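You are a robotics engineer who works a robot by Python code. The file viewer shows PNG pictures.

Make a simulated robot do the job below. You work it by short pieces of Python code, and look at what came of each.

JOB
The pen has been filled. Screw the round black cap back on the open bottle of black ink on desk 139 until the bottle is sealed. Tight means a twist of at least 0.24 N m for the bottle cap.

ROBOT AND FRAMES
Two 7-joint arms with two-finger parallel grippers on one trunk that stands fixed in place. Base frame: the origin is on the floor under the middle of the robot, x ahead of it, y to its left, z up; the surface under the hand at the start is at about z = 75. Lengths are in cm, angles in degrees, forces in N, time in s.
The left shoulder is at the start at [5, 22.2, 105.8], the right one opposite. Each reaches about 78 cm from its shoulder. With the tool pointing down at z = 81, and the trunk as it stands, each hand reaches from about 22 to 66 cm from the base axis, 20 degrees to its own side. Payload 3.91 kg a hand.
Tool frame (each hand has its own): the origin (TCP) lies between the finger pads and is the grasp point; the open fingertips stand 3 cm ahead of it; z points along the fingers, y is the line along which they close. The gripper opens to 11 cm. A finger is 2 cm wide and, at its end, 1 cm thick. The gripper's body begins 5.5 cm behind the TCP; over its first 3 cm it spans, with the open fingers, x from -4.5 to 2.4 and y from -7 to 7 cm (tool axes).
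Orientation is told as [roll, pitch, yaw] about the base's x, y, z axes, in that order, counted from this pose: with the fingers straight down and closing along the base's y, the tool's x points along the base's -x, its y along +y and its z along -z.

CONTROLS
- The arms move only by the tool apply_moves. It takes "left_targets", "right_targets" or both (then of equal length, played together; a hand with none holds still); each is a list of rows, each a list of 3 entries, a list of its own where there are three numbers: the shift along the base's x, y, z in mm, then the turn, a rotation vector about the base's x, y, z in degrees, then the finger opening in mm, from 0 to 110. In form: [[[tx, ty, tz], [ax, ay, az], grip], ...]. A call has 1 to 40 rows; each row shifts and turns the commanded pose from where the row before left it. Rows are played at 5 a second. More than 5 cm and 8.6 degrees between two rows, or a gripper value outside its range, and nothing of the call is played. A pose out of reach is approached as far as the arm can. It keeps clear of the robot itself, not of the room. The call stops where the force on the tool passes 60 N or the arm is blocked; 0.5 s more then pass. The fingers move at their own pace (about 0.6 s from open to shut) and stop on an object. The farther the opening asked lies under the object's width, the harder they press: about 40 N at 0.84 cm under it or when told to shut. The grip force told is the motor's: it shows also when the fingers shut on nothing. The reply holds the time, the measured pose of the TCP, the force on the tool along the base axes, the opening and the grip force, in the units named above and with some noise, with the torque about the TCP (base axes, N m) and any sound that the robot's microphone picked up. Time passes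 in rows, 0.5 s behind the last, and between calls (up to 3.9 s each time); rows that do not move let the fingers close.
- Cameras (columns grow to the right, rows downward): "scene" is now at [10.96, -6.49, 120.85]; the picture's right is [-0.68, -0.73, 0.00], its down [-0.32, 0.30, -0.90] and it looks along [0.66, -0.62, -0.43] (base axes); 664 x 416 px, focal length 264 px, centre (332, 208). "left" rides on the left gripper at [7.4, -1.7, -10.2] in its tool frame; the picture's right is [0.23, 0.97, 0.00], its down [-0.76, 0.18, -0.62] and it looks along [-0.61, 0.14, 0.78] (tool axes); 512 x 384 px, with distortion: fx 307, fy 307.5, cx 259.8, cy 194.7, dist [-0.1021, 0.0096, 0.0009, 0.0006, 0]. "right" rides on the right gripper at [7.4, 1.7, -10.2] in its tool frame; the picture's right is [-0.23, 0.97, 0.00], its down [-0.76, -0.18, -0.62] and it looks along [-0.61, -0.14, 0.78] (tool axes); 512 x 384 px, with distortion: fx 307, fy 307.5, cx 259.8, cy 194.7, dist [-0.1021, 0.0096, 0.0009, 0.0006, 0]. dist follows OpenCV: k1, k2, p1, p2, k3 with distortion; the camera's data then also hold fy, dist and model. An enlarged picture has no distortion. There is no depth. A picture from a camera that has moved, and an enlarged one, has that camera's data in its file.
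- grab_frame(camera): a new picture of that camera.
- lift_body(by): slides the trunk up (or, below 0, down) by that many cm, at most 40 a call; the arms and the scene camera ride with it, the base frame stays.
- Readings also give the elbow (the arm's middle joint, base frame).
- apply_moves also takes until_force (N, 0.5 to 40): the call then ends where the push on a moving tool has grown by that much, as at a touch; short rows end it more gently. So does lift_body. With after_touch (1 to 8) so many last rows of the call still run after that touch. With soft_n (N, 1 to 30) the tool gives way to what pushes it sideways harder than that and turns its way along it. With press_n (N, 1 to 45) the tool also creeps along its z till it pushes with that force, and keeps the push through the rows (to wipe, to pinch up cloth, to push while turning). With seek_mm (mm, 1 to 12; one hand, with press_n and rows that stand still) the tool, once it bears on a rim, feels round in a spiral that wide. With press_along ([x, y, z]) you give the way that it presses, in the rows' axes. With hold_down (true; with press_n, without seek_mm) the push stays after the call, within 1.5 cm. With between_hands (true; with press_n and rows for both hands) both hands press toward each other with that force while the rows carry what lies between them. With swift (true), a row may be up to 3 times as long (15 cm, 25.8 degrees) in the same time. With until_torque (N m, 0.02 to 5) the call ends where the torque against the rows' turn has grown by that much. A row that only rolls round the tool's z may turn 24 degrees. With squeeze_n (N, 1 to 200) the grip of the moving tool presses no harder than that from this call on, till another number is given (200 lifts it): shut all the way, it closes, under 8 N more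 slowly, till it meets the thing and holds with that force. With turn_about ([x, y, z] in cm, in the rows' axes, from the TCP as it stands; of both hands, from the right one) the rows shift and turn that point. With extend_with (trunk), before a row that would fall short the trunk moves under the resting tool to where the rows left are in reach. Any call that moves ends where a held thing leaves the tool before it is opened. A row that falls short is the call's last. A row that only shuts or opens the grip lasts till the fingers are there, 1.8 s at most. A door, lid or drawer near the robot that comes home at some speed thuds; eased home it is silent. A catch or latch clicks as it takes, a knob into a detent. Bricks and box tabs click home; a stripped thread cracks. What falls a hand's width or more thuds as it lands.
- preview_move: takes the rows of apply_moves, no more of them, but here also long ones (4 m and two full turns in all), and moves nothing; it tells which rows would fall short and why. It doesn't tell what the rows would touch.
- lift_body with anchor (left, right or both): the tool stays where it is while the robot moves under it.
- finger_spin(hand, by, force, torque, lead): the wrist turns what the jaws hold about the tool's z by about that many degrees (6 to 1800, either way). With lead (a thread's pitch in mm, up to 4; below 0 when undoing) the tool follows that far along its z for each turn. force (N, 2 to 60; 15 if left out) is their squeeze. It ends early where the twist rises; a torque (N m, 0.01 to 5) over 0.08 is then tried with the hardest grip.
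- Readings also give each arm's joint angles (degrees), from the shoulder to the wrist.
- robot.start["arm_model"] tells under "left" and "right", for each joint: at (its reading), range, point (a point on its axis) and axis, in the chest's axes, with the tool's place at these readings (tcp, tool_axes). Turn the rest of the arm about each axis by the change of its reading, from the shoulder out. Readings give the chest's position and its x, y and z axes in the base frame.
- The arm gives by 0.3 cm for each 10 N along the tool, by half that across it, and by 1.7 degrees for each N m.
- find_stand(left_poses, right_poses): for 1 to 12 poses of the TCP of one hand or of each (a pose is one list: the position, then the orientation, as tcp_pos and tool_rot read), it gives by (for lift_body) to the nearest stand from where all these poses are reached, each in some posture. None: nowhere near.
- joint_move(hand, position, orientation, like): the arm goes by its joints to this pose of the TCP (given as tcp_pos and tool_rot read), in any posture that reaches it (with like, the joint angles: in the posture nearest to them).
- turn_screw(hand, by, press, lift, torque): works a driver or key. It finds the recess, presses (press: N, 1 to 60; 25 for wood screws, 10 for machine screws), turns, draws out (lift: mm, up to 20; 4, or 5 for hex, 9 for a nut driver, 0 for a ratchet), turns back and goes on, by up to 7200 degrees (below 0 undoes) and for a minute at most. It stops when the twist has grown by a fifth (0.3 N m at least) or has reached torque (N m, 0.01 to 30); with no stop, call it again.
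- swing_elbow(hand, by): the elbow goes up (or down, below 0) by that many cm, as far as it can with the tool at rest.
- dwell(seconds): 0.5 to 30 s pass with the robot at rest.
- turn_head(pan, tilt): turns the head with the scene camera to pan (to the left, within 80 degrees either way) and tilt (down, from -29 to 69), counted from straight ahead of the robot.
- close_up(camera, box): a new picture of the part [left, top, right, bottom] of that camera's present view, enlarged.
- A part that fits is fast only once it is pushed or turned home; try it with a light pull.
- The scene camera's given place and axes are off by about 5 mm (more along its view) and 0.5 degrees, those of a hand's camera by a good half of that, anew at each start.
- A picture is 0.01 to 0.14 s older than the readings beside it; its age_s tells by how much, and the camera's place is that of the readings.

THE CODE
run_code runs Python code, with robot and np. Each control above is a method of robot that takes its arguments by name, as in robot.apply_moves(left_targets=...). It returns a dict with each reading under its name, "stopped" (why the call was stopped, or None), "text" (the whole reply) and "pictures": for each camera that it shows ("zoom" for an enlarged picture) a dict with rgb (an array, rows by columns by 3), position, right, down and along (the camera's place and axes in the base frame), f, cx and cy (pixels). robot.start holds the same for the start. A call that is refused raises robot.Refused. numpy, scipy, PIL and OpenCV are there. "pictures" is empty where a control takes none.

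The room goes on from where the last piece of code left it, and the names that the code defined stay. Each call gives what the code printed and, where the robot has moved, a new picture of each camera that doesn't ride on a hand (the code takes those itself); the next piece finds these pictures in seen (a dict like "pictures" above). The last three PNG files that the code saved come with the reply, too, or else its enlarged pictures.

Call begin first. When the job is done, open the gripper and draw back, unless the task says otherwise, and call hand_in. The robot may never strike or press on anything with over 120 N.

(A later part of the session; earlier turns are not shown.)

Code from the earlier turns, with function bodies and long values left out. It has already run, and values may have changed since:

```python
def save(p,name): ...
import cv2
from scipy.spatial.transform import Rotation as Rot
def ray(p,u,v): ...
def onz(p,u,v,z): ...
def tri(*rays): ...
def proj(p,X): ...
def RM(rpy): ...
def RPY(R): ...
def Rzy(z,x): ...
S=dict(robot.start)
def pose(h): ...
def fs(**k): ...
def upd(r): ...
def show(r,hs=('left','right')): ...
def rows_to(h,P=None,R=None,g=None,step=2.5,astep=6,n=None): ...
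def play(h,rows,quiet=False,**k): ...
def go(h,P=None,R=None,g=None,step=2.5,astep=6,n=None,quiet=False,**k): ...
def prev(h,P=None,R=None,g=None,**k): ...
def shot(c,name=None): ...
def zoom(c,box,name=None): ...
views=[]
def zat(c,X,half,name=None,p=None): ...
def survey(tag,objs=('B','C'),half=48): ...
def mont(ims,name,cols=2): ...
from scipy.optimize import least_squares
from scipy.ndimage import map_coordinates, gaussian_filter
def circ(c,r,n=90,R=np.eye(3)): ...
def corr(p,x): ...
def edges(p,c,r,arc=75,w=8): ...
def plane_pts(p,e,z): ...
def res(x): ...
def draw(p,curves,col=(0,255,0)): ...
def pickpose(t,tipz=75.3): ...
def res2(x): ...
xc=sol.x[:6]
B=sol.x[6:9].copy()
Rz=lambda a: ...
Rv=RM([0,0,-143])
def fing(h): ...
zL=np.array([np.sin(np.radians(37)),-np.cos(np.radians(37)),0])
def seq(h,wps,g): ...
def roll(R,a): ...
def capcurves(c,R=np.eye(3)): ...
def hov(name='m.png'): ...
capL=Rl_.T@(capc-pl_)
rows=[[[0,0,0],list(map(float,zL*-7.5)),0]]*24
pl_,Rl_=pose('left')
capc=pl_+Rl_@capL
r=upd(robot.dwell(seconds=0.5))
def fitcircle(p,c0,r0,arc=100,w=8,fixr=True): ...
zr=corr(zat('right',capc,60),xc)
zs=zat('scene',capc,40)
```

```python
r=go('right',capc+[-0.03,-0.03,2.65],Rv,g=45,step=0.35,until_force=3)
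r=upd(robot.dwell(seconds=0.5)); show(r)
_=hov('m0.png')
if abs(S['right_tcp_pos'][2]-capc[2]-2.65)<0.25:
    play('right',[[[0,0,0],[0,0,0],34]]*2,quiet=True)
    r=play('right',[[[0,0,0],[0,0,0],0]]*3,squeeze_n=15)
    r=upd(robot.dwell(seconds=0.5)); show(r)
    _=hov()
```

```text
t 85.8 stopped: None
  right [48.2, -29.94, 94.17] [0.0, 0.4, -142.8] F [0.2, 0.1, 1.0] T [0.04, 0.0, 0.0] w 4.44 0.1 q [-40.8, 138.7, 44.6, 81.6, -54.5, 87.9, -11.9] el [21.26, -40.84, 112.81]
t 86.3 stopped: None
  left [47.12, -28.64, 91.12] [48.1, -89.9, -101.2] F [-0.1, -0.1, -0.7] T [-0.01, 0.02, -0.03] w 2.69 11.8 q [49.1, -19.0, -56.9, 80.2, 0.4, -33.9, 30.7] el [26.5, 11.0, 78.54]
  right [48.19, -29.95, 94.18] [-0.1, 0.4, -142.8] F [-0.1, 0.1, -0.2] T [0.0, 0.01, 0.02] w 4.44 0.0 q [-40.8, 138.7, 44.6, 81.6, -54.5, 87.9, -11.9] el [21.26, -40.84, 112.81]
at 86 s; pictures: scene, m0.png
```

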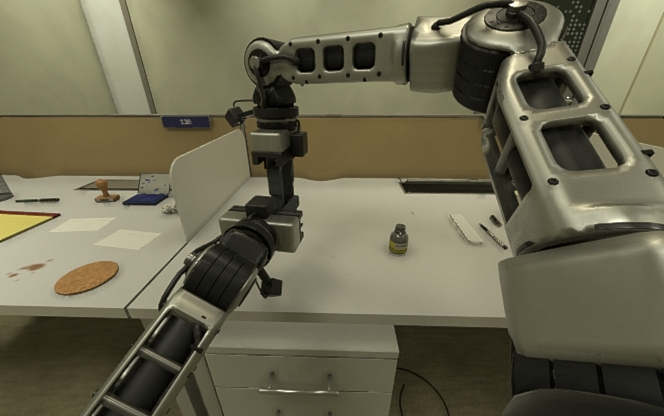

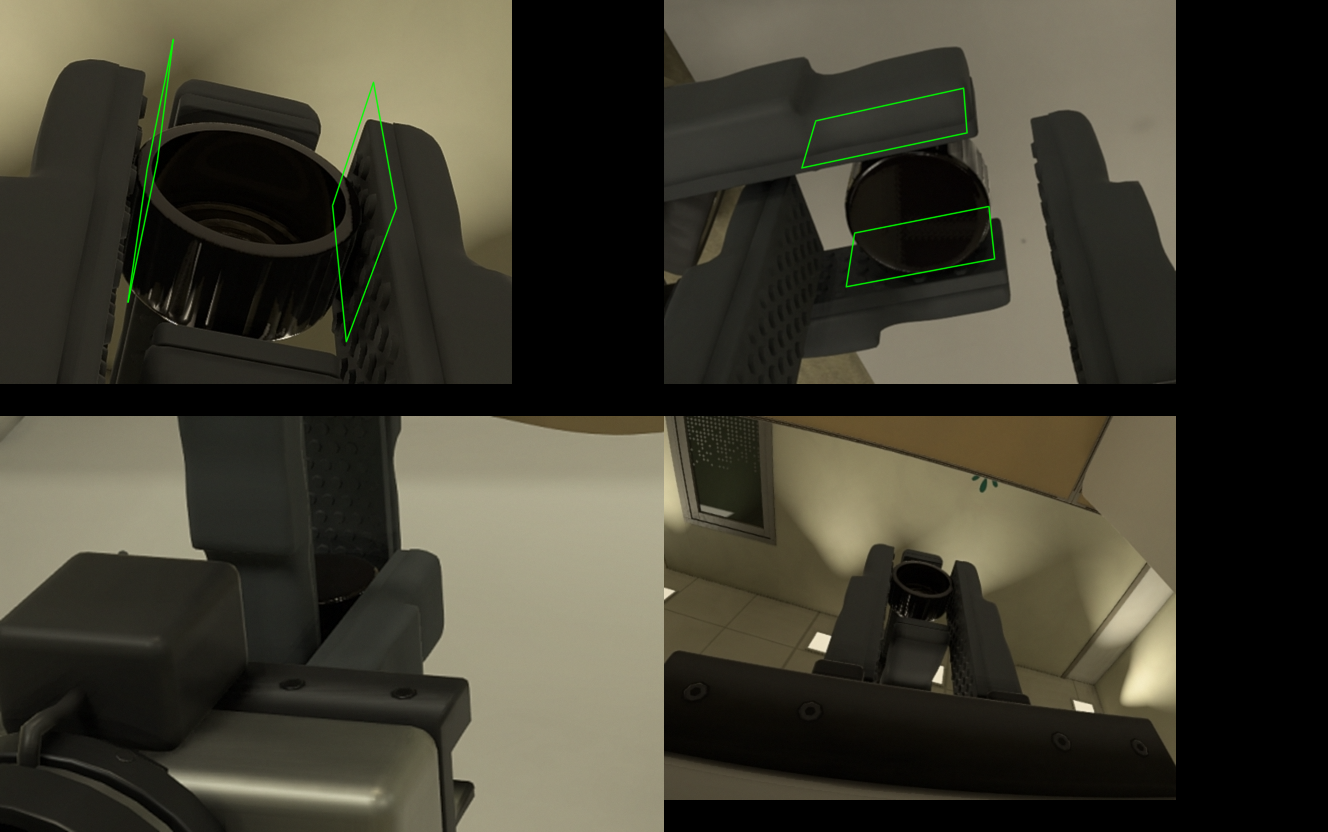

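```python
play('right',[[[-0.4,0,-1.1],[0,0,0],45]]*3,until_force=3)
play('right',[[[0,0,0],[0,0,0],34]]*2,quiet=True)
r=play('right',[[[0,0,0],[0,0,0],0]]*3,squeeze_n=15)
r=upd(robot.dwell(seconds=0.5)); show(r)
if 2.5<S['right_grip_width']<2.8 and S['right_finger_force']>8:
    r=play('left',[[[0,0,0],[0,0,0],33]]*2+[[[0,0,0],[0,0,0],55]]*2); show(r,('right',))
    _=hov()
    p_,R_=pose('right'); print(R_.T@(capc-p_))
```

```text
t 87.4 stopped: None
  right [48.06, -29.87, 93.77] [0.0, 0.4, -142.8] F [-0.1, 0.4, -0.2] T [-0.03, 0.04, 0.0] w 4.44 0.0 q [-40.8, 138.3, 44.3, 82.5, -54.7, 87.3, -11.6] el [21.04, -40.87, 112.53]
t 91.1 stopped: None
  right [48.06, -29.88, 93.76] [0.0, 0.4, -142.8] F [-0.2, -0.3, -0.2] T [0.0, 0.04, 0.02] w 2.69 11.9 q [-40.8, 138.3, 44.3, 82.4, -54.7, 87.3, -11.6] el [21.04, -40.87, 112.53]
t 91.7 stopped: None
  left [47.1, -28.64, 91.13] [49.4, -89.9, -102.4] F [1.9, -0.2, -0.5] T [0.0, 0.0, -0.01] w 2.69 12.0 q [49.1, -19.0, -56.9, 80.3, 0.5, -33.9, 30.7] el [26.5, 11.0, 78.54]
  right [48.06, -29.88, 93.76] [0.0, 0.4, -142.8] F [0.5, 0.1, 0.2] T [0.02, 0.01, -0.01] w 2.69 11.6 q [-40.8, 138.3, 44.3, 82.4, -54.7, 87.3, -11.6] el [21.04, -40.87, 112.53]
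t 93.5 stopped: None
  left [47.1, -28.64, 91.13] [50.7, -89.9, -103.8] F [0.3, -0.1, -0.2] T [0.02, 0.01, 0.0] w 5.51 0.0 q [49.1, -19.0, -56.9, 80.3, 0.5, -33.9, 30.7] el [26.5, 11.0, 78.54]
t 93.5 stopped: None
  right [48.06, -29.88, 93.76] [0.0, 0.4, -142.8] F [0.4, 0.2, -0.1] T [0.01, 0.02, 0.02] w 2.69 12.0 q [-40.8, 138.3, 44.3, 82.4, -54.7, 87.3, -11.6] el [21.04, -40.87, 112.53]
[-0.002  0.038  2.492]
at 94 s; pictures: scene, m.png
```

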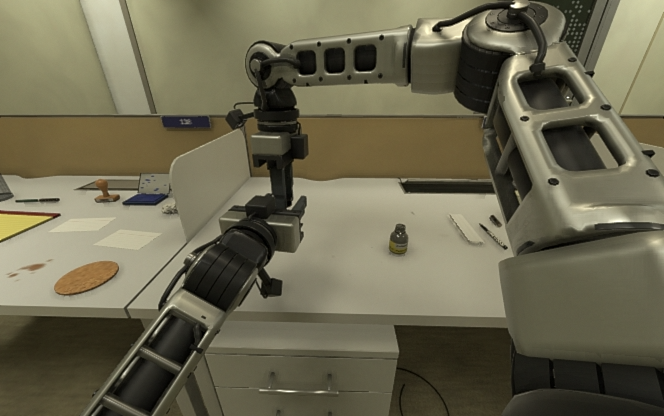

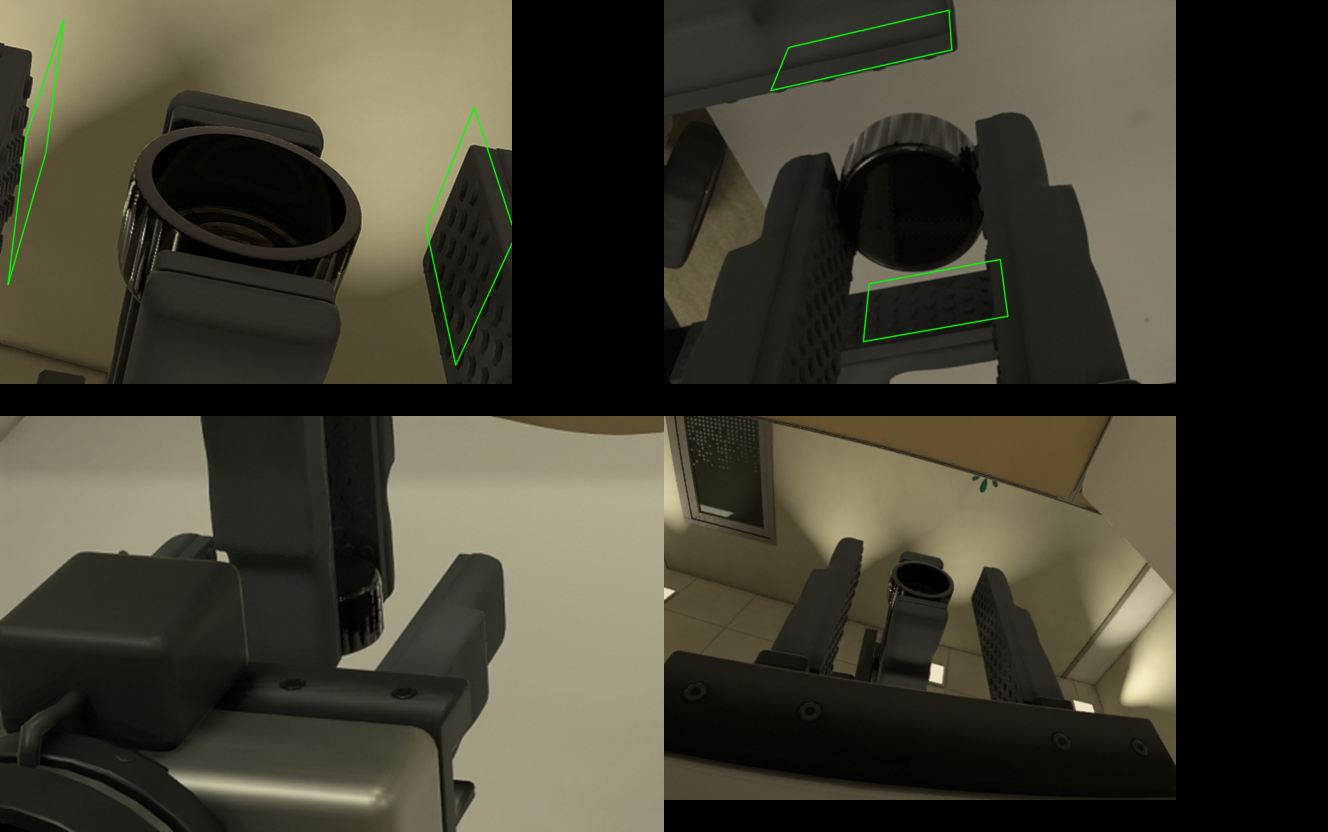

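```python
play('left',[[list(map(float,-zL*10)),[0,0,0],55]]*6,until_force=4)
play('left',[[list(map(float,-zL*22)),[0,0,0],55]]*5)
go('right',[46,-36,80],Rv,step=1.5)
r=upd(robot.dwell(seconds=0.5)); show(r)
def settle(h,P,R,tol=0.06,n=2,**k):
    for i in range(n):
        p_,R_=pose(h); e=np.array(P)-p_; a=np.linalg.norm(Rot.from_matrix(R@R_.T).as_rotvec(degrees=True))
        if np.linalg.norm(e)<tol and a<0.25: break
        go(h,P,R,n=2,quiet=True,**k); upd(robot.dwell(seconds=0.5))
    show(S,(h,))
settle('right',[46,-36,79.3],Rv)
r=play('right',[[[0,0,-1.0],[0,0,0],0]]*16,until_force=2.5)
r=upd(robot.dwell(seconds=0.5)); show(r,('right',))
zr=zoom('right',[195,90,335,195]); zs=zat('scene',[46,-36,75.7],25); mont([zr,zs],'m.png')
```

```text
t 96.5 stopped: None
  left [43.44, -23.97, 91.15] [43.6, -89.8, -96.9] F [0.2, -0.4, 1.1] T [0.0, 0.01, 0.03] w 5.51 0.1 q [44.3, -10.5, -58.7, 97.9, 0.3, -41.9, 31.6] el [26.11, 15.23, 75.91]
t 98.0 stopped: None
  left [37.02, -15.01, 91.22] [57.8, -89.7, -110.8] F [-0.1, -1.2, 0.5] T [0.0, -0.03, -0.02] w 5.51 0.1 q [36.3, 3.3, -59.3, 125.1, 0.3, -53.2, 31.9] el [23.55, 22.32, 72.53]
t 100.5 stopped: None
  right [45.91, -36.13, 79.98] [-0.1, 0.3, -143.3] F [0.1, -0.6, 0.1] T [-0.01, 0.03, -0.02] w 2.69 12.1 q [-47.8, 126.0, 35.2, 93.1, -66.3, 71.4, -13.0] el [19.81, -45.68, 106.99]
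t 101.1 stopped: None
  left [37.04, -15.05, 91.23] [50.9, -90.0, -104.1] F [-0.3, 0.0, -0.4] T [-0.03, -0.02, -0.01] w 5.51 0.2 q [36.4, 3.2, -59.2, 125.0, 0.4, -53.2, 31.9] el [23.55, 22.32, 72.53]
  right [45.9, -36.12, 80.0] [-0.1, 0.3, -143.4] F [0.7, 0.8, 0.6] T [0.02, 0.0, 0.03] w 2.69 12.1 q [-47.8, 126.0, 35.2, 93.1, -66.3, 71.4, -13.0] el [19.81, -45.68, 106.99]
t 103.7 stopped: None
  right [46.01, -35.96, 79.46] [0.3, 0.4, -142.8] F [0.0, 0.3, 0.0] T [-0.02, 0.01, 0.0] w 2.69 12.1 q [-48.9, 126.5, 35.1, 92.9, -66.7, 70.1, -13.2] el [20.31, -45.92, 107.3]
t 107.3 stopped: stopped in row 15 (right hand): the force on the tool changed by as much as was asked; the commanded pose now lies on the row's line, as far along as the tool got
  right [46.2, -36.06, 78.07] [0.3, 0.4, -142.8] F [0.1, 0.0, -0.3] T [-0.01, 0.04, -0.01] w 2.69 12.1 q [-50.4, 126.9, 34.7, 92.7, -67.0, 68.4, -13.2] el [20.37, -45.14, 107.1]
t 107.8 stopped: None
  right [46.19, -36.06, 78.07] [0.3, 0.4, -142.8] F [-0.2, -0.4, -0.2] T [-0.01, 0.01, 0.01] w 2.69 12.1 q [-50.4, 126.9, 34.6, 92.7, -67.0, 68.4, -13.1] el [20.37, -45.14, 107.1]
at 108 s; pictures: scene, m.png
```

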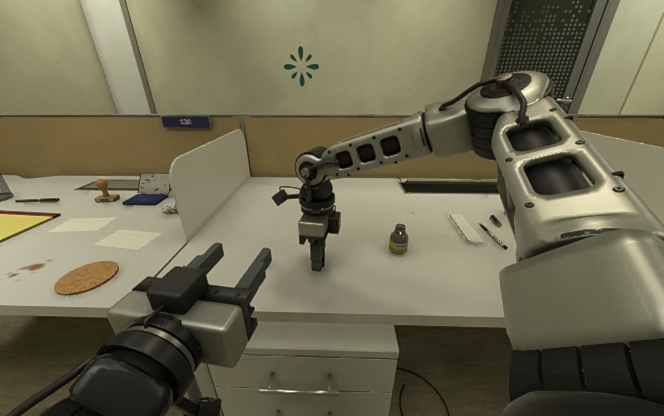

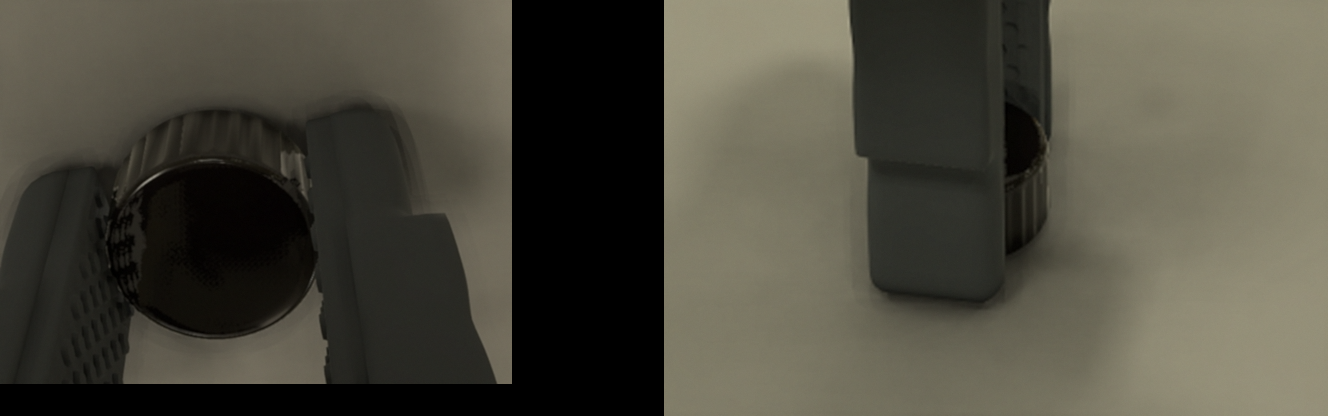

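```python
Q=np.array(S['right_tcp_pos']); 
play('right',[[[0,0,0],[0,0,0],33]]*2+[[[0,0,0],[0,0,0],50]]*2,quiet=True)
play('right',[[[0,0,6],[0,0,0],50]]*3,quiet=True); upd(robot.dwell(seconds=0.5))
C=np.array([Q[0],Q[1],76.42]); dd=[survey('l',objs=('C',),half=60)]
Rs=RM([0,0,-40])
go('right',[Q[0],Q[1],79.9],Rs,astep=7); settle('right',[Q[0],Q[1],79.9],Rs,n=1)
dd.append(survey('m',objs=('C',),half=60))
ims=[]
for d_ in dd:
    p=corr(d_['C'],xc); c,rr,e=fitcircle(p,C,1.33,w=14); c,rr,e=fitcircle(p,c,1.33,w=6); c2,rr,_=fitcircle(p,c,1.33,w=6,fixr=False); print(c,c2,rr)
    ims.append(draw(p,[circ(c,1.33),circ([c[0],c[1],75.05],1.36)]))
mont(ims,'m.png')
```

```text
t 113.7 stopped: None
  right [46.04, -36.13, 79.89] [-0.1, -0.2, -40.1] F [-0.6, 0.2, -0.3] T [0.03, -0.02, -0.02] w 4.97 0.0 q [-51.9, 124.1, 41.4, 92.6, -70.0, 74.3, -114.8] el [19.98, -46.07, 105.98]
t 114.9 stopped: None
  right [46.32, -36.08, 79.88] [0.0, -0.2, -40.2] F [0.2, 0.7, -0.3] T [-0.02, -0.03, 0.04] w 4.97 0.1 q [-52.2, 124.5, 41.4, 92.1, -69.8, 74.3, -114.8] el [20.14, -45.76, 106.03]
[ 46.049 -36.095  76.42 ] [ 46.074 -36.086  76.42 ] 1.3514452405874675
[ 46.106 -35.901  76.42 ] [ 46.107 -35.902  76.42 ] 1.3291316209525295
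at 115 s; pictures: scene, m.png
```

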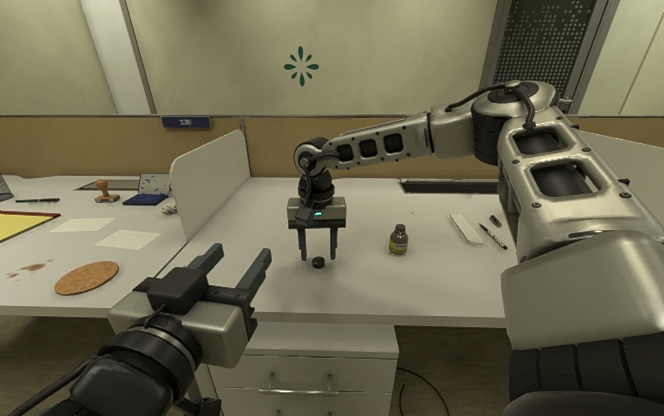

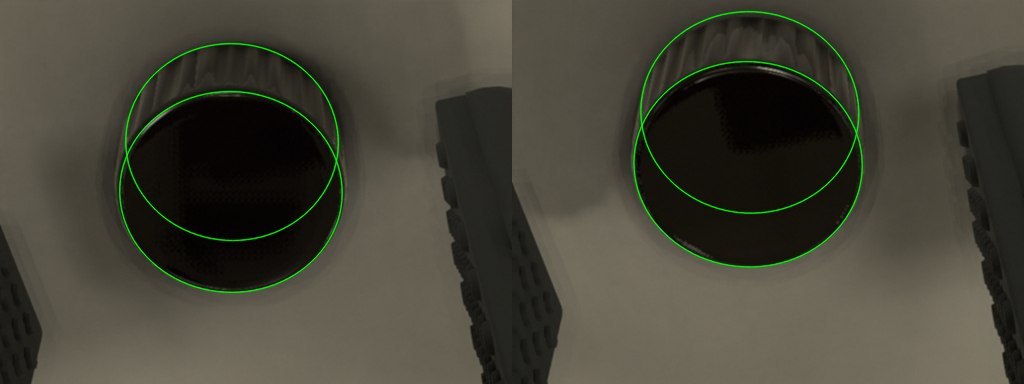

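```python
Pt=np.array([46.08,-36.0,78.27])
go('right',Pt+[0,0,0.1],Rs,n=5,until_force=3); upd(robot.dwell(seconds=0.5)); settle('right',Pt,Rs,tol=0.1,n=2,until_force=3)
play('right',[[[0,0,0],[0,0,0],34]]*2,quiet=True)
r=play('right',[[[0,0,0],[0,0,0],0]]*3,squeeze_n=25)
r=upd(robot.dwell(seconds=0.5)); show(r,('right',))
d_=survey('n',objs=('C',),half=60); p_,R_=pose('right')
p=corr(d_['C'],xc); c,rr,e=fitcircle(p,[p_[0],p_[1],76.42],1.33,w=14,arc=55); c,rr,e=fitcircle(p,c,1.33,w=6,arc=55)
capTop=R_.T@(c-p_); print('cap top in tool',capTop,'rim z',p_[2]-75.05, 'cap axis in tool',R_.T@[0,0,-1]); Rgrip=R_.copy(); rimz=p_[2]-75.05
zs=zat('scene',[46,-36,75.7],25)
mont([draw(p,[circ(c,1.33),circ([c[0],c[1],75.05],1.36)]+fing('right')),zs],'m.png')
```

```text
t 116.4 stopped: None
  right [46.01, -35.96, 78.24] [-0.2, 0.2, -39.9] F [0.2, -0.4, 0.3] T [0.0, 0.0, 0.01] w 4.97 0.0 q [-53.6, 124.3, 40.8, 92.9, -70.3, 72.3, -114.7] el [20.41, -46.06, 105.22]
t 119.4 stopped: None
  right [46.07, -35.94, 78.22] [0.5, 0.0, -39.9] F [1.1, 0.2, -0.2] T [0.04, 0.03, 0.0] w 4.97 0.1 q [-51.3, 125.5, 36.9, 92.9, -68.1, 69.9, -115.8] el [20.42, -45.78, 106.31]
t 121.5 stopped: None
  right [46.07, -35.93, 78.21] [0.5, 0.0, -39.9] F [-0.6, 0.7, -0.4] T [0.0, -0.03, 0.01] w 2.64 23.8 q [-51.3, 125.5, 36.9, 92.9, -68.1, 69.9, -115.8] el [20.42, -45.78, 106.31]
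t 122.1 stopped: None
  right [46.07, -35.93, 78.21] [0.5, 0.0, -39.9] F [-0.7, -0.1, 1.6] T [0.05, 0.04, 0.01] w 2.64 24.2 q [-51.3, 125.5, 36.9, 92.9, -68.1, 69.9, -115.8] el [20.42, -45.78, 106.31]
cap top in tool [-0.077 -0.043  1.79 ] rim z 3.1599999999999966 cap axis in tool [-0.    -0.009  1.   ]
at 122 s; pictures: scene, m.png
```

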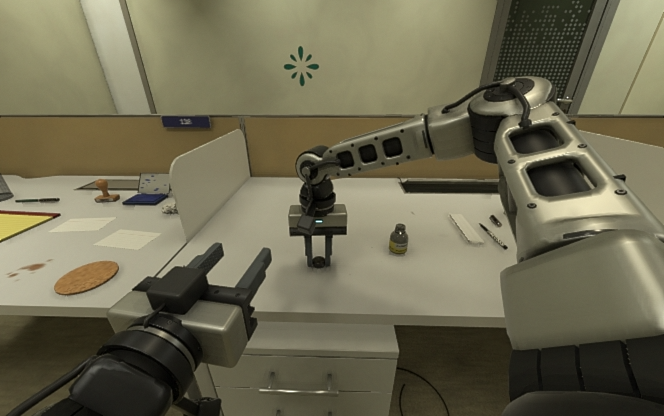

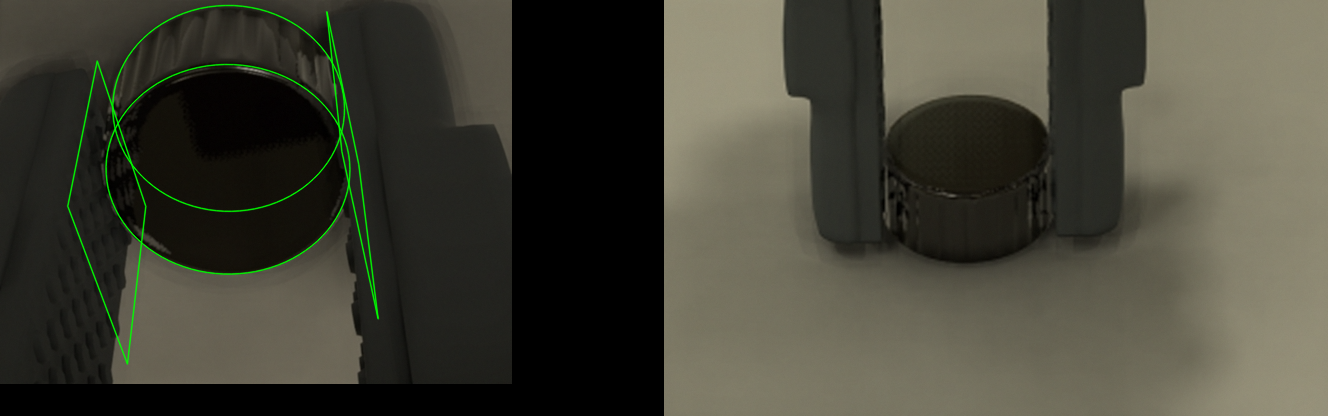

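```python
go('right',[46,-36,90],Rs,step=1.5,quiet=True)
go('right',[B[0],B[1],90],Rs,step=1.5,quiet=True); upd(robot.dwell(seconds=0.5))
go('right',[B[0],B[1],88],Rs,step=0.7,quiet=True); upd(robot.dwell(seconds=0.5)); show(S,('right',))
def mouth(z=None,half=60,arc=85):
    z=B[2] if z is None else z
    zr=corr(zat('right',B,half),xc); return zr
zr=mouth(); zs=zat('scene',B+[0,0,-0.5],45)
mont([draw(zr,[circ(B,1.107)]),zs],'m.png'); zs0=zs
```

```text
t 129.0 stopped: None
  right [37.57, -52.86, 88.12] [-0.1, -0.1, -40.3] F [-0.7, 0.4, 0.2] T [0.01, -0.02, 0.02] w 2.64 23.0 q [-20.4, 102.1, 29.1, 84.4, -79.5, 99.1, -139.4] el [9.07, -50.95, 101.93]
at 129 s; pictures: scene, m.png
```

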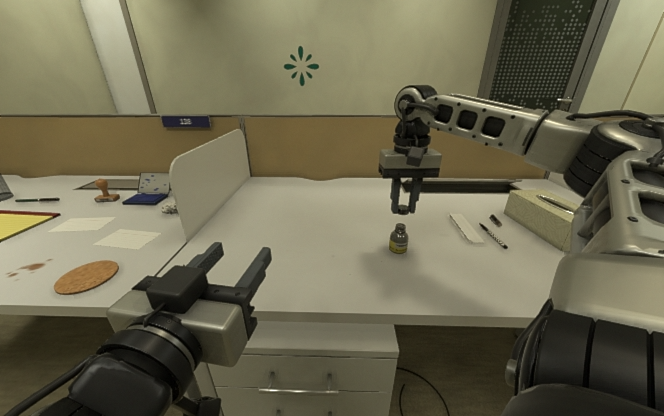

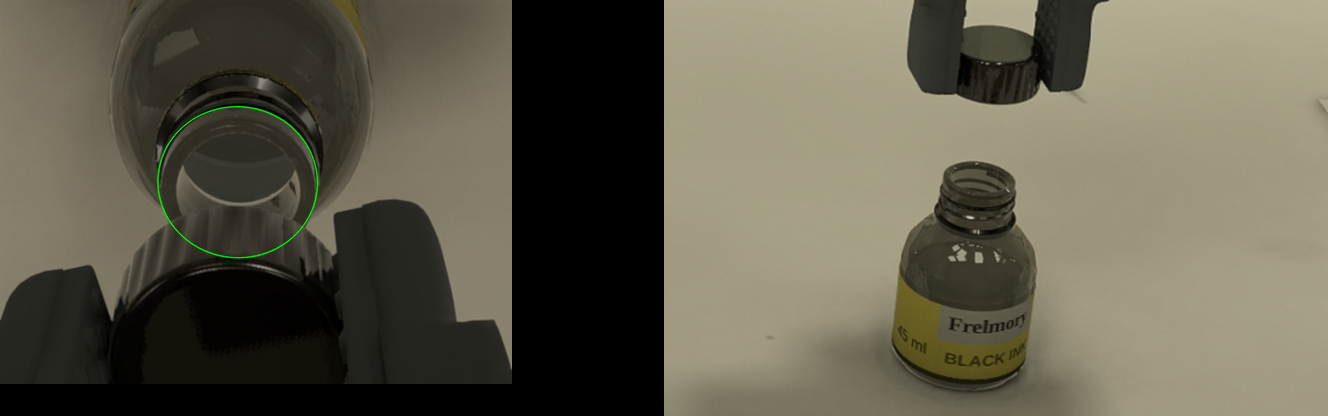

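```python
off=Rs@np.array([capTop[0],capTop[1],0]); Pxy=B[:2]-off[:2]; print(Pxy)
Pt=np.r_[Pxy,B[2]+0.5+rimz]
go('right',Pt+[0,0,0.3],Rs,step=0.5,until_force=2,quiet=True); upd(robot.dwell(seconds=0.5)); settle('right',Pt,Rs,tol=0.08,n=3,until_force=2)
def capnow():
    p_,R_=pose('right'); return p_+R_@np.array([capTop[0],capTop[1],rimz])
def look(name='m.png'):
    zr=corr(zat('right',B,60),xc); zs=zat('scene',B+[0,0,-0.3],22); c=capnow()
    mont([draw(zr,[circ(B,1.107),circ(c,1.36)]),draw(zs,[circ(B,1.107),circ(c,1.36)]),zr,zs],name); print('cap rim centre',c)
    return zr,zs
_=look()
```

```text
[ 37.603 -52.972]
t 135.1 stopped: None
  right [37.39, -52.99, 85.23] [-0.1, -0.1, -40.3] F [-0.4, -0.3, -1.2] T [-0.02, 0.03, 0.06] w 2.64 23.4 q [-21.2, 99.6, 27.2, 86.7, -81.4, 96.1, -138.6] el [8.71, -51.38, 100.69]
cap rim centre [ 37.421 -53.08   82.07 ]
at 135 s; pictures: scene, m.png
```

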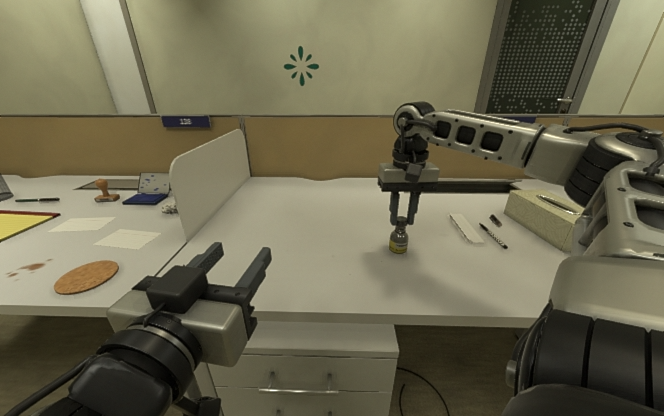

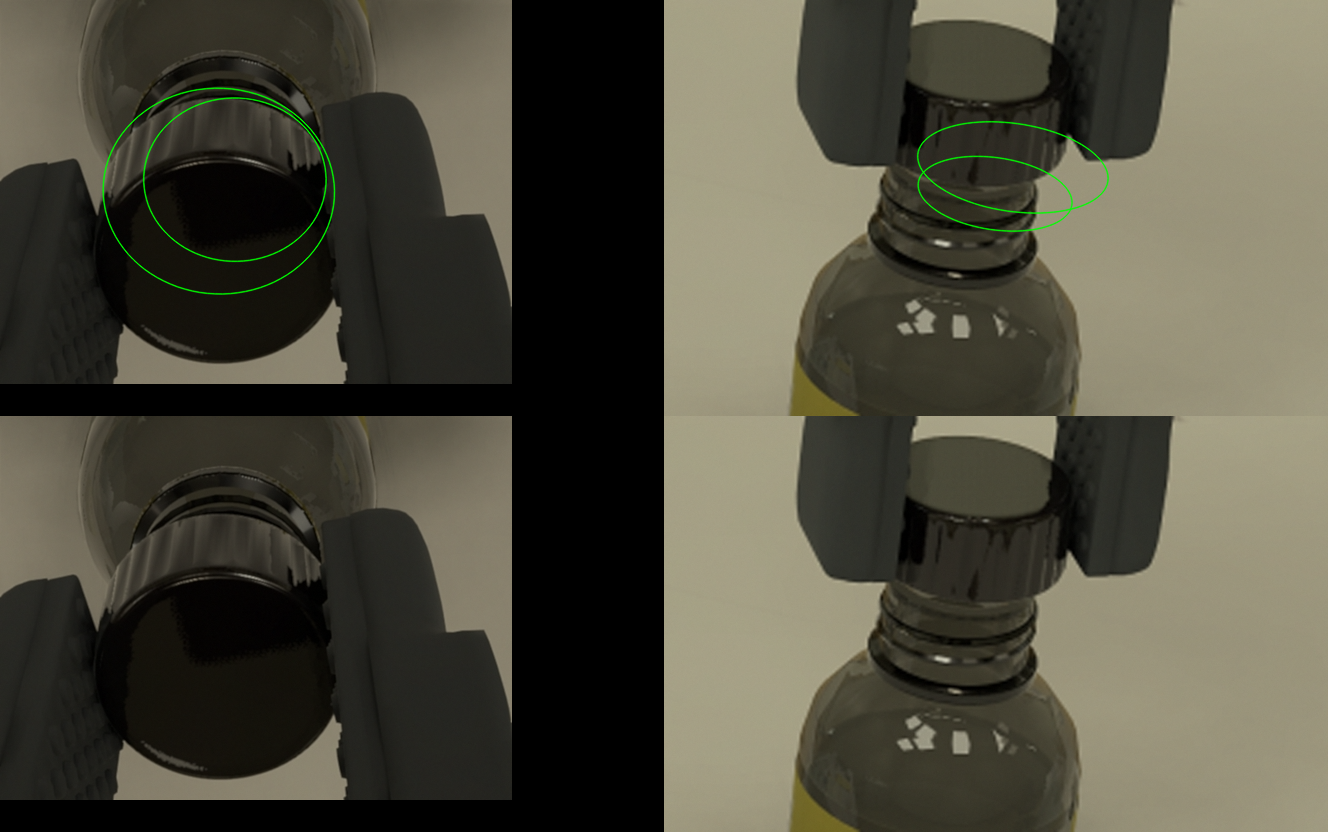

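```python
zrn,zsn=_
def up2(im,box,s=3):
    return cv2.resize(np.ascontiguousarray(im[box[1]:box[3],box[0]:box[2]]),None,fx=s,fy=s,interpolation=cv2.INTER_CUBIC)
def gam(p,g=0.6):
    q=dict(p); q['rgb']=(255*(np.asarray(p['rgb'])/255.)**g).astype(np.uint8); return q
col=[circ([B[0],B[1],80.1],1.25,n=180)]
ims=[draw(gam(corr(v['B'],xc)),col) for v in views[:4]]+[draw(gam(zr),col),draw(gam(zrn),col)]
mont(ims,'m.png',3)
```

```text
at 135 s; pictures: m.png
```

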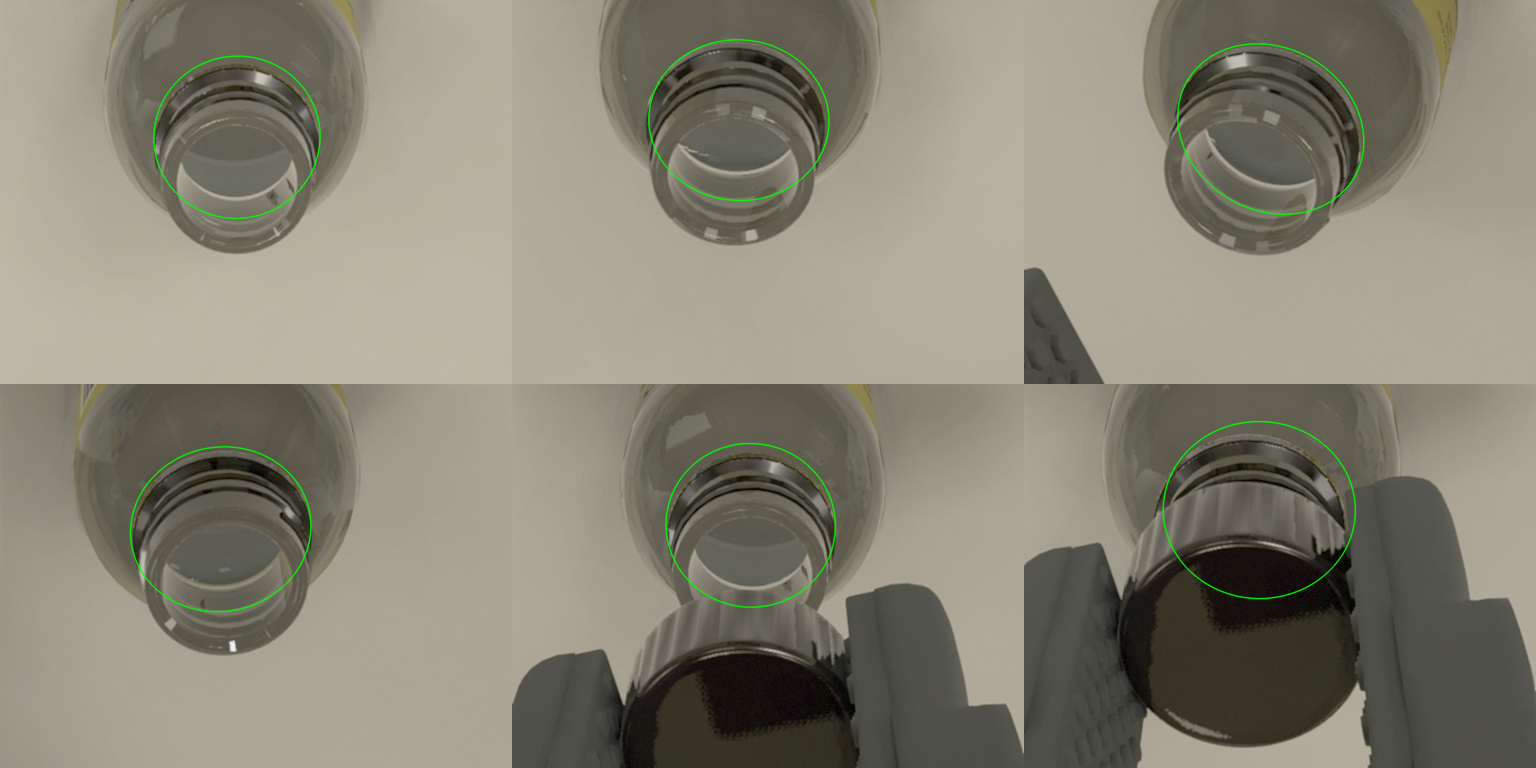

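```python
play('right',[[[0.7,-0.35,0],[0,0,0],0]]*2+[[[0,0,0],[0,0,0],0]]*2)
r=play('right',[[[0,0,-0.8],[0,0,0],0]]*22,until_force=3)
r=upd(robot.dwell(seconds=0.5)); show(r,('right',))
col=[circ([B[0],B[1],80.35],1.24,n=180)]
def look(name='m.png'):
    zr=corr(zat('right',B+[0,0,-1],70),xc); zs=zat('scene',B+[0,0,-2.2],40); c=capnow()
    mont([draw(gam(zr,.8),col),gam(zs,.8)],name); print('cap rim centre',c)
    return zr,zs
_=look()
```

```text
t 136.0 stopped: None
  right [37.59, -53.04, 85.21] [-0.1, -0.1, -40.3] F [0.2, -0.3, 0.3] T [0.0, -0.02, 0.01] w 2.64 23.2 q [-21.7, 100.2, 27.2, 86.2, -81.0, 95.6, -138.9] el [8.83, -51.52, 101.13]
t 138.3 stopped: stopped in row 9 (right hand): the force on the tool changed by as much as was asked; the commanded pose now lies on the row's line, as far along as the tool got
  right [37.73, -52.93, 84.81] [-0.2, -0.1, -40.3] F [0.6, 0.3, 0.8] T [-0.01, 0.01, 0.0] w 2.64 23.2 q [-22.0, 100.0, 26.8, 86.3, -81.1, 95.0, -138.8] el [8.84, -51.41, 100.78]
t 138.8 stopped: None
  right [37.73, -52.93, 84.81] [-0.1, -0.1, -40.3] F [-0.6, -0.2, 1.2] T [0.0, 0.0, 0.01] w 2.64 23.9 q [-22.0, 100.0, 26.8, 86.3, -81.1, 95.0, -138.8] el [8.84, -51.41, 100.78]
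cap rim centre [ 37.761 -53.02   81.65 ]
at 139 s; pictures: scene, m.png
```

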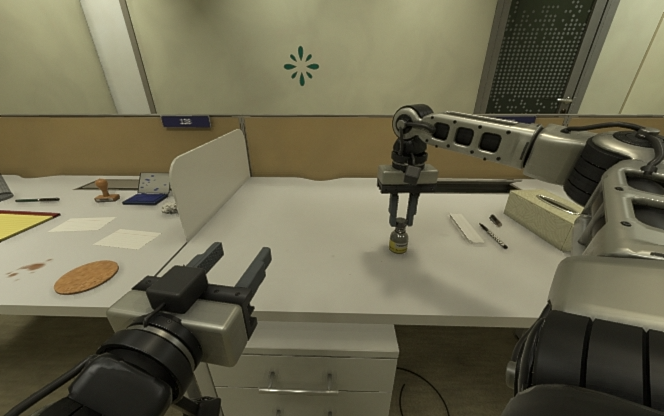

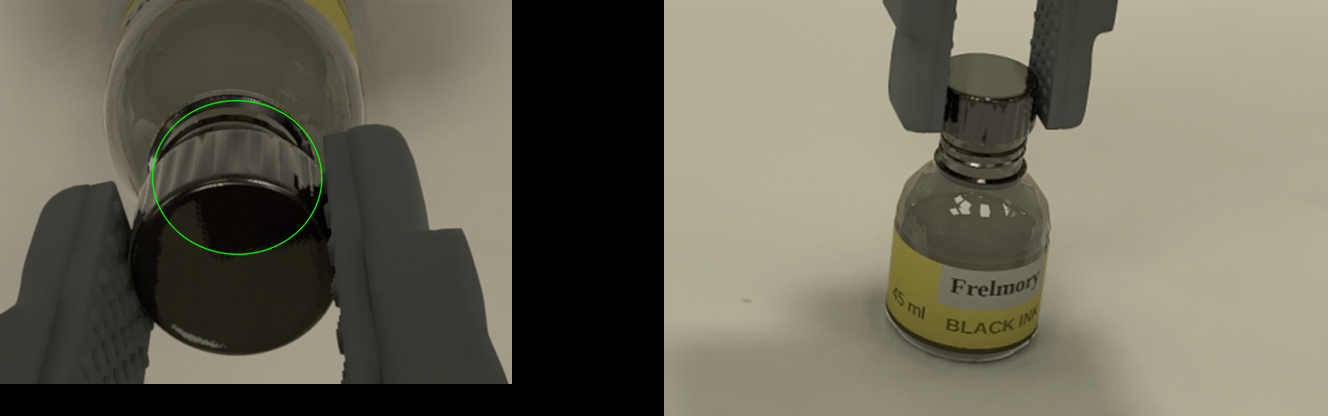

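```python
def collar(p,c0,r0=1.24,arc=62,w=12):
    g=gaussian_filter(np.asarray(p['rgb'],float).mean(2),1.2)
    c=np.array(c0,float); d=np.array(p['position'][:2])-c[:2]; a0=np.arctan2(d[1],d[0]); a=a0+np.radians(np.linspace(-arc,arc,50))
    U=np.stack([np.cos(a),np.sin(a),0*a],1)
    def samp(P):
        uv=proj(p,P); return map_coordinates(g,[uv[:,1],uv[:,0]],order=1,mode='nearest')
    best=None
    for dx in np.arange(-.3,.301,.02):
        for dy in np.arange(-.3,.301,.02):
            cc=c+[dx,dy,0]; s=np.clip(samp(cc+U*(r0+.045))-samp(cc+U*(r0-.045)),-10,25).mean()
            if best is None or s>best[0]: best=(s,cc)
    return best[1],best[0]
cB=np.array([B[0],B[1],80.35])
for p in [corr(v['B'],xc) for v in views[:4]]+[zr,zrn,_[0]]: print(collar(p,cB))
play('right',[[[0,0,0.8],[0,0,0],0]]*2+[[[-0.9,-0.1,0],[0,0,0],0]]*2+[[[0,0,0],[0,0,0],0]]*2)
zz=look(); cb,s=collar(zz[0],cB); print(cb,s,'needed',cb[:2]-capnow()[:2])
```

```text
(array([ 37.875, -53.314,  80.35 ]), np.float64(18.40224025495216))
(array([ 37.615, -52.994,  80.35 ]), np.float64(23.478165006994832))
(array([ 37.635, -53.014,  80.35 ]), np.float64(19.476833431233707))
(array([ 37.615, -53.034,  80.35 ]), np.float64(23.978945573514988))
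(array([ 37.855, -53.354,  80.35 ]), np.float64(20.61028804921386))
(array([ 37.615, -53.194,  80.35 ]), np.float64(18.89424318052517))
(array([ 37.495, -53.014,  80.35 ]), np.float64(20.952405489902958))
t 140.0 stopped: None
  right [37.56, -53.1, 84.89] [-0.1, -0.1, -40.3] F [1.4, 0.0, 1.0] T [-0.02, -0.02, -0.05] w 2.64 23.9 q [-21.5, 99.8, 26.8, 86.3, -81.3, 95.5, -139.0] el [8.73, -51.36, 100.7]
cap rim centre [ 37.591 -53.19   81.73 ]
[ 37.675 -53.114  80.35 ] 17.327982186198014 needed [0.083 0.076]
at 140 s; pictures: scene, m.png
```

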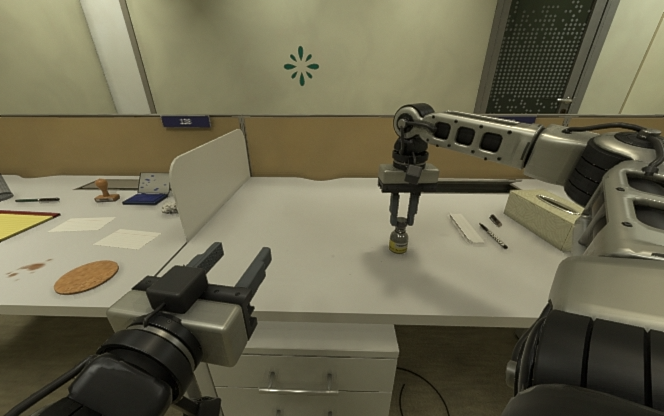

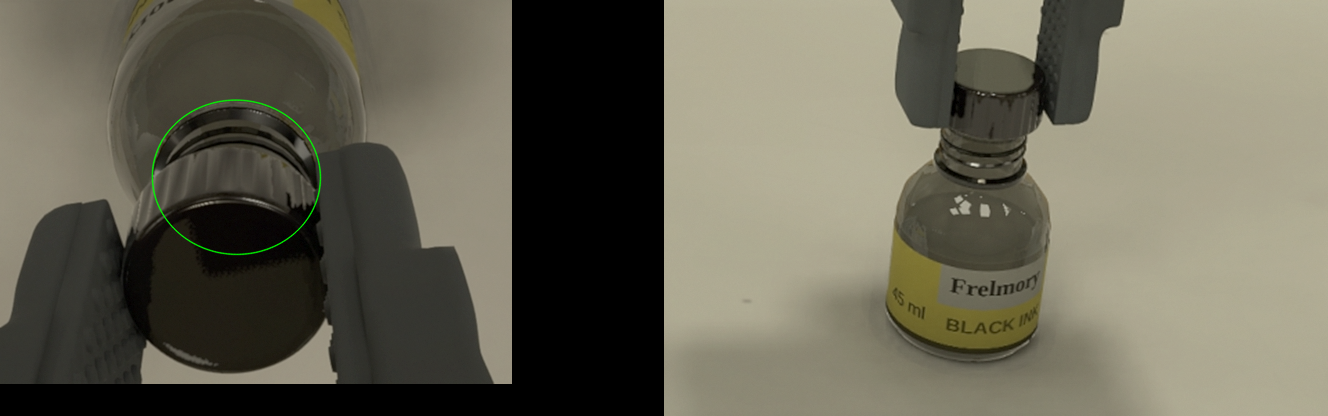

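```python
r=play('right',[[[0,0,-0.7],[0,0,0],0]]*18,until_force=3)
r=upd(robot.dwell(seconds=0.5)); show(r,('right',))
zz=look(); cb,s=collar(zz[0],cB); print(cb,s,'needed',cb[:2]-capnow()[:2])
```

```text
t 143.5 stopped: stopped in row 15 (right hand): the force on the tool changed by as much as was asked; the commanded pose now lies on the row's line, as far along as the tool got
  right [37.44, -52.81, 84.27] [-0.1, -0.1, -40.3] F [0.0, -0.8, 0.2] T [-0.03, 0.0, 0.03] w 2.64 23.5 q [-21.4, 98.8, 26.2, 87.1, -82.1, 94.9, -138.7] el [8.87, -51.48, 100.55]
t 144.1 stopped: None
  right [37.44, -52.81, 84.27] [-0.1, -0.1, -40.3] F [-0.4, -0.6, 0.2] T [0.04, 0.0, -0.02] w 2.64 23.3 q [-21.4, 98.8, 26.2, 87.1, -82.1, 94.9, -138.7] el [8.87, -51.48, 100.55]
cap rim centre [ 37.471 -52.9    81.11 ]
[ 37.435 -53.174  80.35 ] 17.642475380421324 needed [-0.037 -0.274]
at 144 s; pictures: scene, m.png
```

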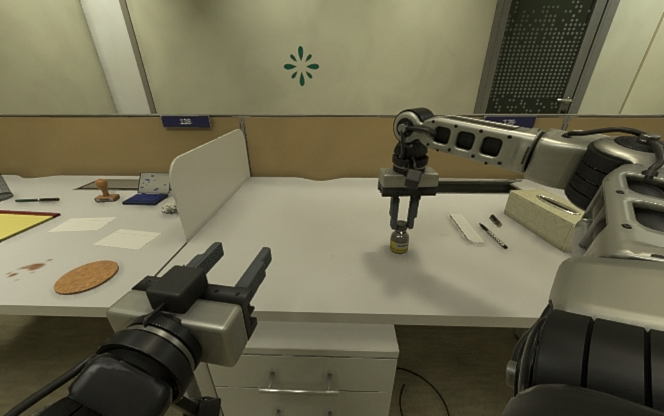

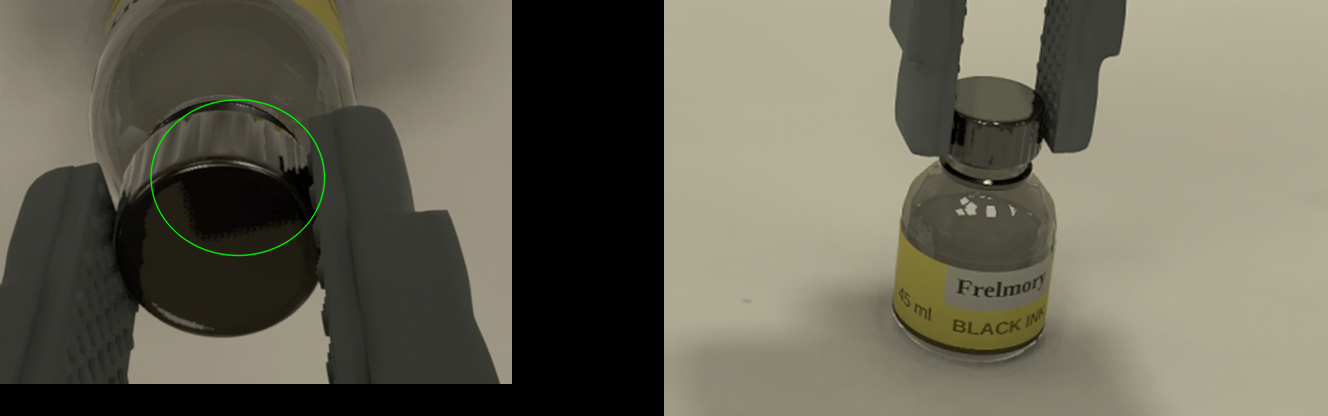

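```python
r=play('right',[[[0,0,0],[0,0,0],0]]*5,press_n=8,squeeze_n=40); print([l for l in r['text'].split('\n') if not l.startswith(('left','right_','chest','head','trunk'))])
z1=zat('scene',B+[0,0,-2.2],40)
r=play('right',[[[0,0,0],[0,0,-6],0]]*10,press_n=10,until_torque=0.2); print([l for l in r['text'].split('\n') if not l.startswith(('left','right_','chest','head','trunk'))])
z2=zat('scene',B+[0,0,-2.2],40)
mont([gam(z1,.8),gam(z2,.8)],'m.png')
```

```text
t 145.2 stopped: None
  right [37.47, -52.76, 84.26] [0.1, -0.3, -40.2] F [-1.0, -2.5, 7.7] T [0.0, 0.08, 0.05] w 2.65 39.1 q [-21.4, 98.8, 26.2, 87.2, -82.1, 94.6, -138.7] el [8.51, -51.6, 100.2]
['t: 145.2', "right joints allow a turn about the tool's z of: [310.0, -30.0]"]
t 147.6 stopped: None
  right [37.56, -52.9, 84.19] [0.6, -0.2, -99.5] F [-0.2, 0.3, 10.8] T [0.05, 0.05, 0.01] w 2.65 38.6 q [-19.1, 99.7, 22.6, 87.3, -81.2, 93.1, -79.4] el [8.41, -51.42, 100.76]
['t: 147.6', "right joints allow a turn about the tool's z of: [250.0, -90.0]"]
at 148 s; pictures: scene, m.png
```

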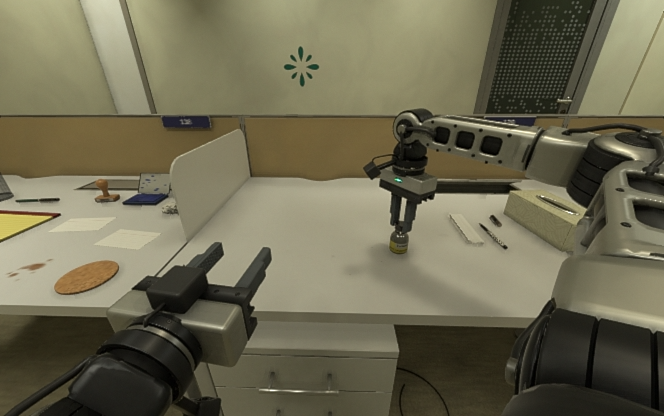

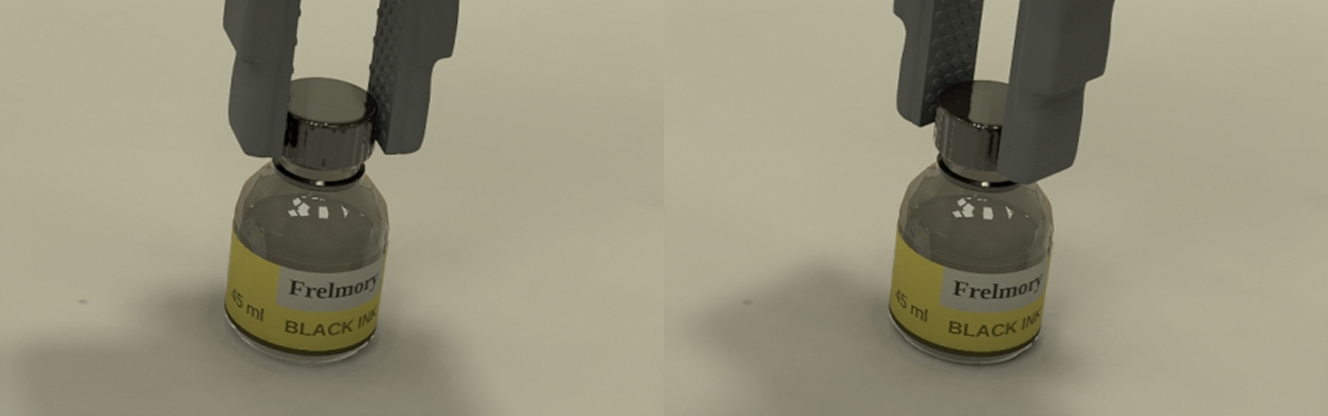

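```python
def extra(r): print([l for l in r['text'].split('\n') if not l.startswith(('left','right_','chest','head','trunk','t:'))])
ims=[]
for i in range(3):
    r=play('right',[[[0,0,0],[0,0,-6],0]]*10,press_n=10,until_torque=0.15); extra(r)
    ims.append(gam(zat('scene',B+[0,0,-2.2],40),.8))
    if r['stopped'] or abs(r['right_torque'][2])>0.07: break
mont(ims,'m.png')
```

```text
t 150.1 stopped: None
  right [37.44, -53.04, 84.01] [0.6, 0.3, -160.1] F [1.9, -0.9, 11.0] T [-0.03, 0.01, 0.04] w 2.65 39.6 q [-16.5, 101.1, 18.5, 87.2, -79.9, 91.6, -19.1] el [8.56, -51.22, 101.41]
["right joints allow a turn about the tool's z of: [190.0, -150.0]"]
t 152.4 stopped: None
  right [37.54, -52.96, 83.95] [0.5, 0.5, 139.7] F [1.4, -3.5, 10.3] T [-0.19, -0.01, 0.02] w 2.65 39.4 q [-14.4, 103.4, 13.8, 87.1, -77.7, 89.7, 40.5] el [8.53, -50.75, 102.71]
["right joints allow a turn about the tool's z of: [160.0, -210.0]"]
t 154.8 stopped: None
  right [37.44, -53.07, 83.86] [0.2, 0.1, 80.2] F [-0.4, -3.7, 8.9] T [-0.13, 0.09, 0.06] w 2.65 39.2 q [-12.4, 106.2, 8.6, 86.6, -74.0, 87.0, 98.9] el [8.98, -50.91, 104.13]
["right joints allow a turn about the tool's z of: [100.0, -270.0]"]
at 155 s; pictures: scene, m.png
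```

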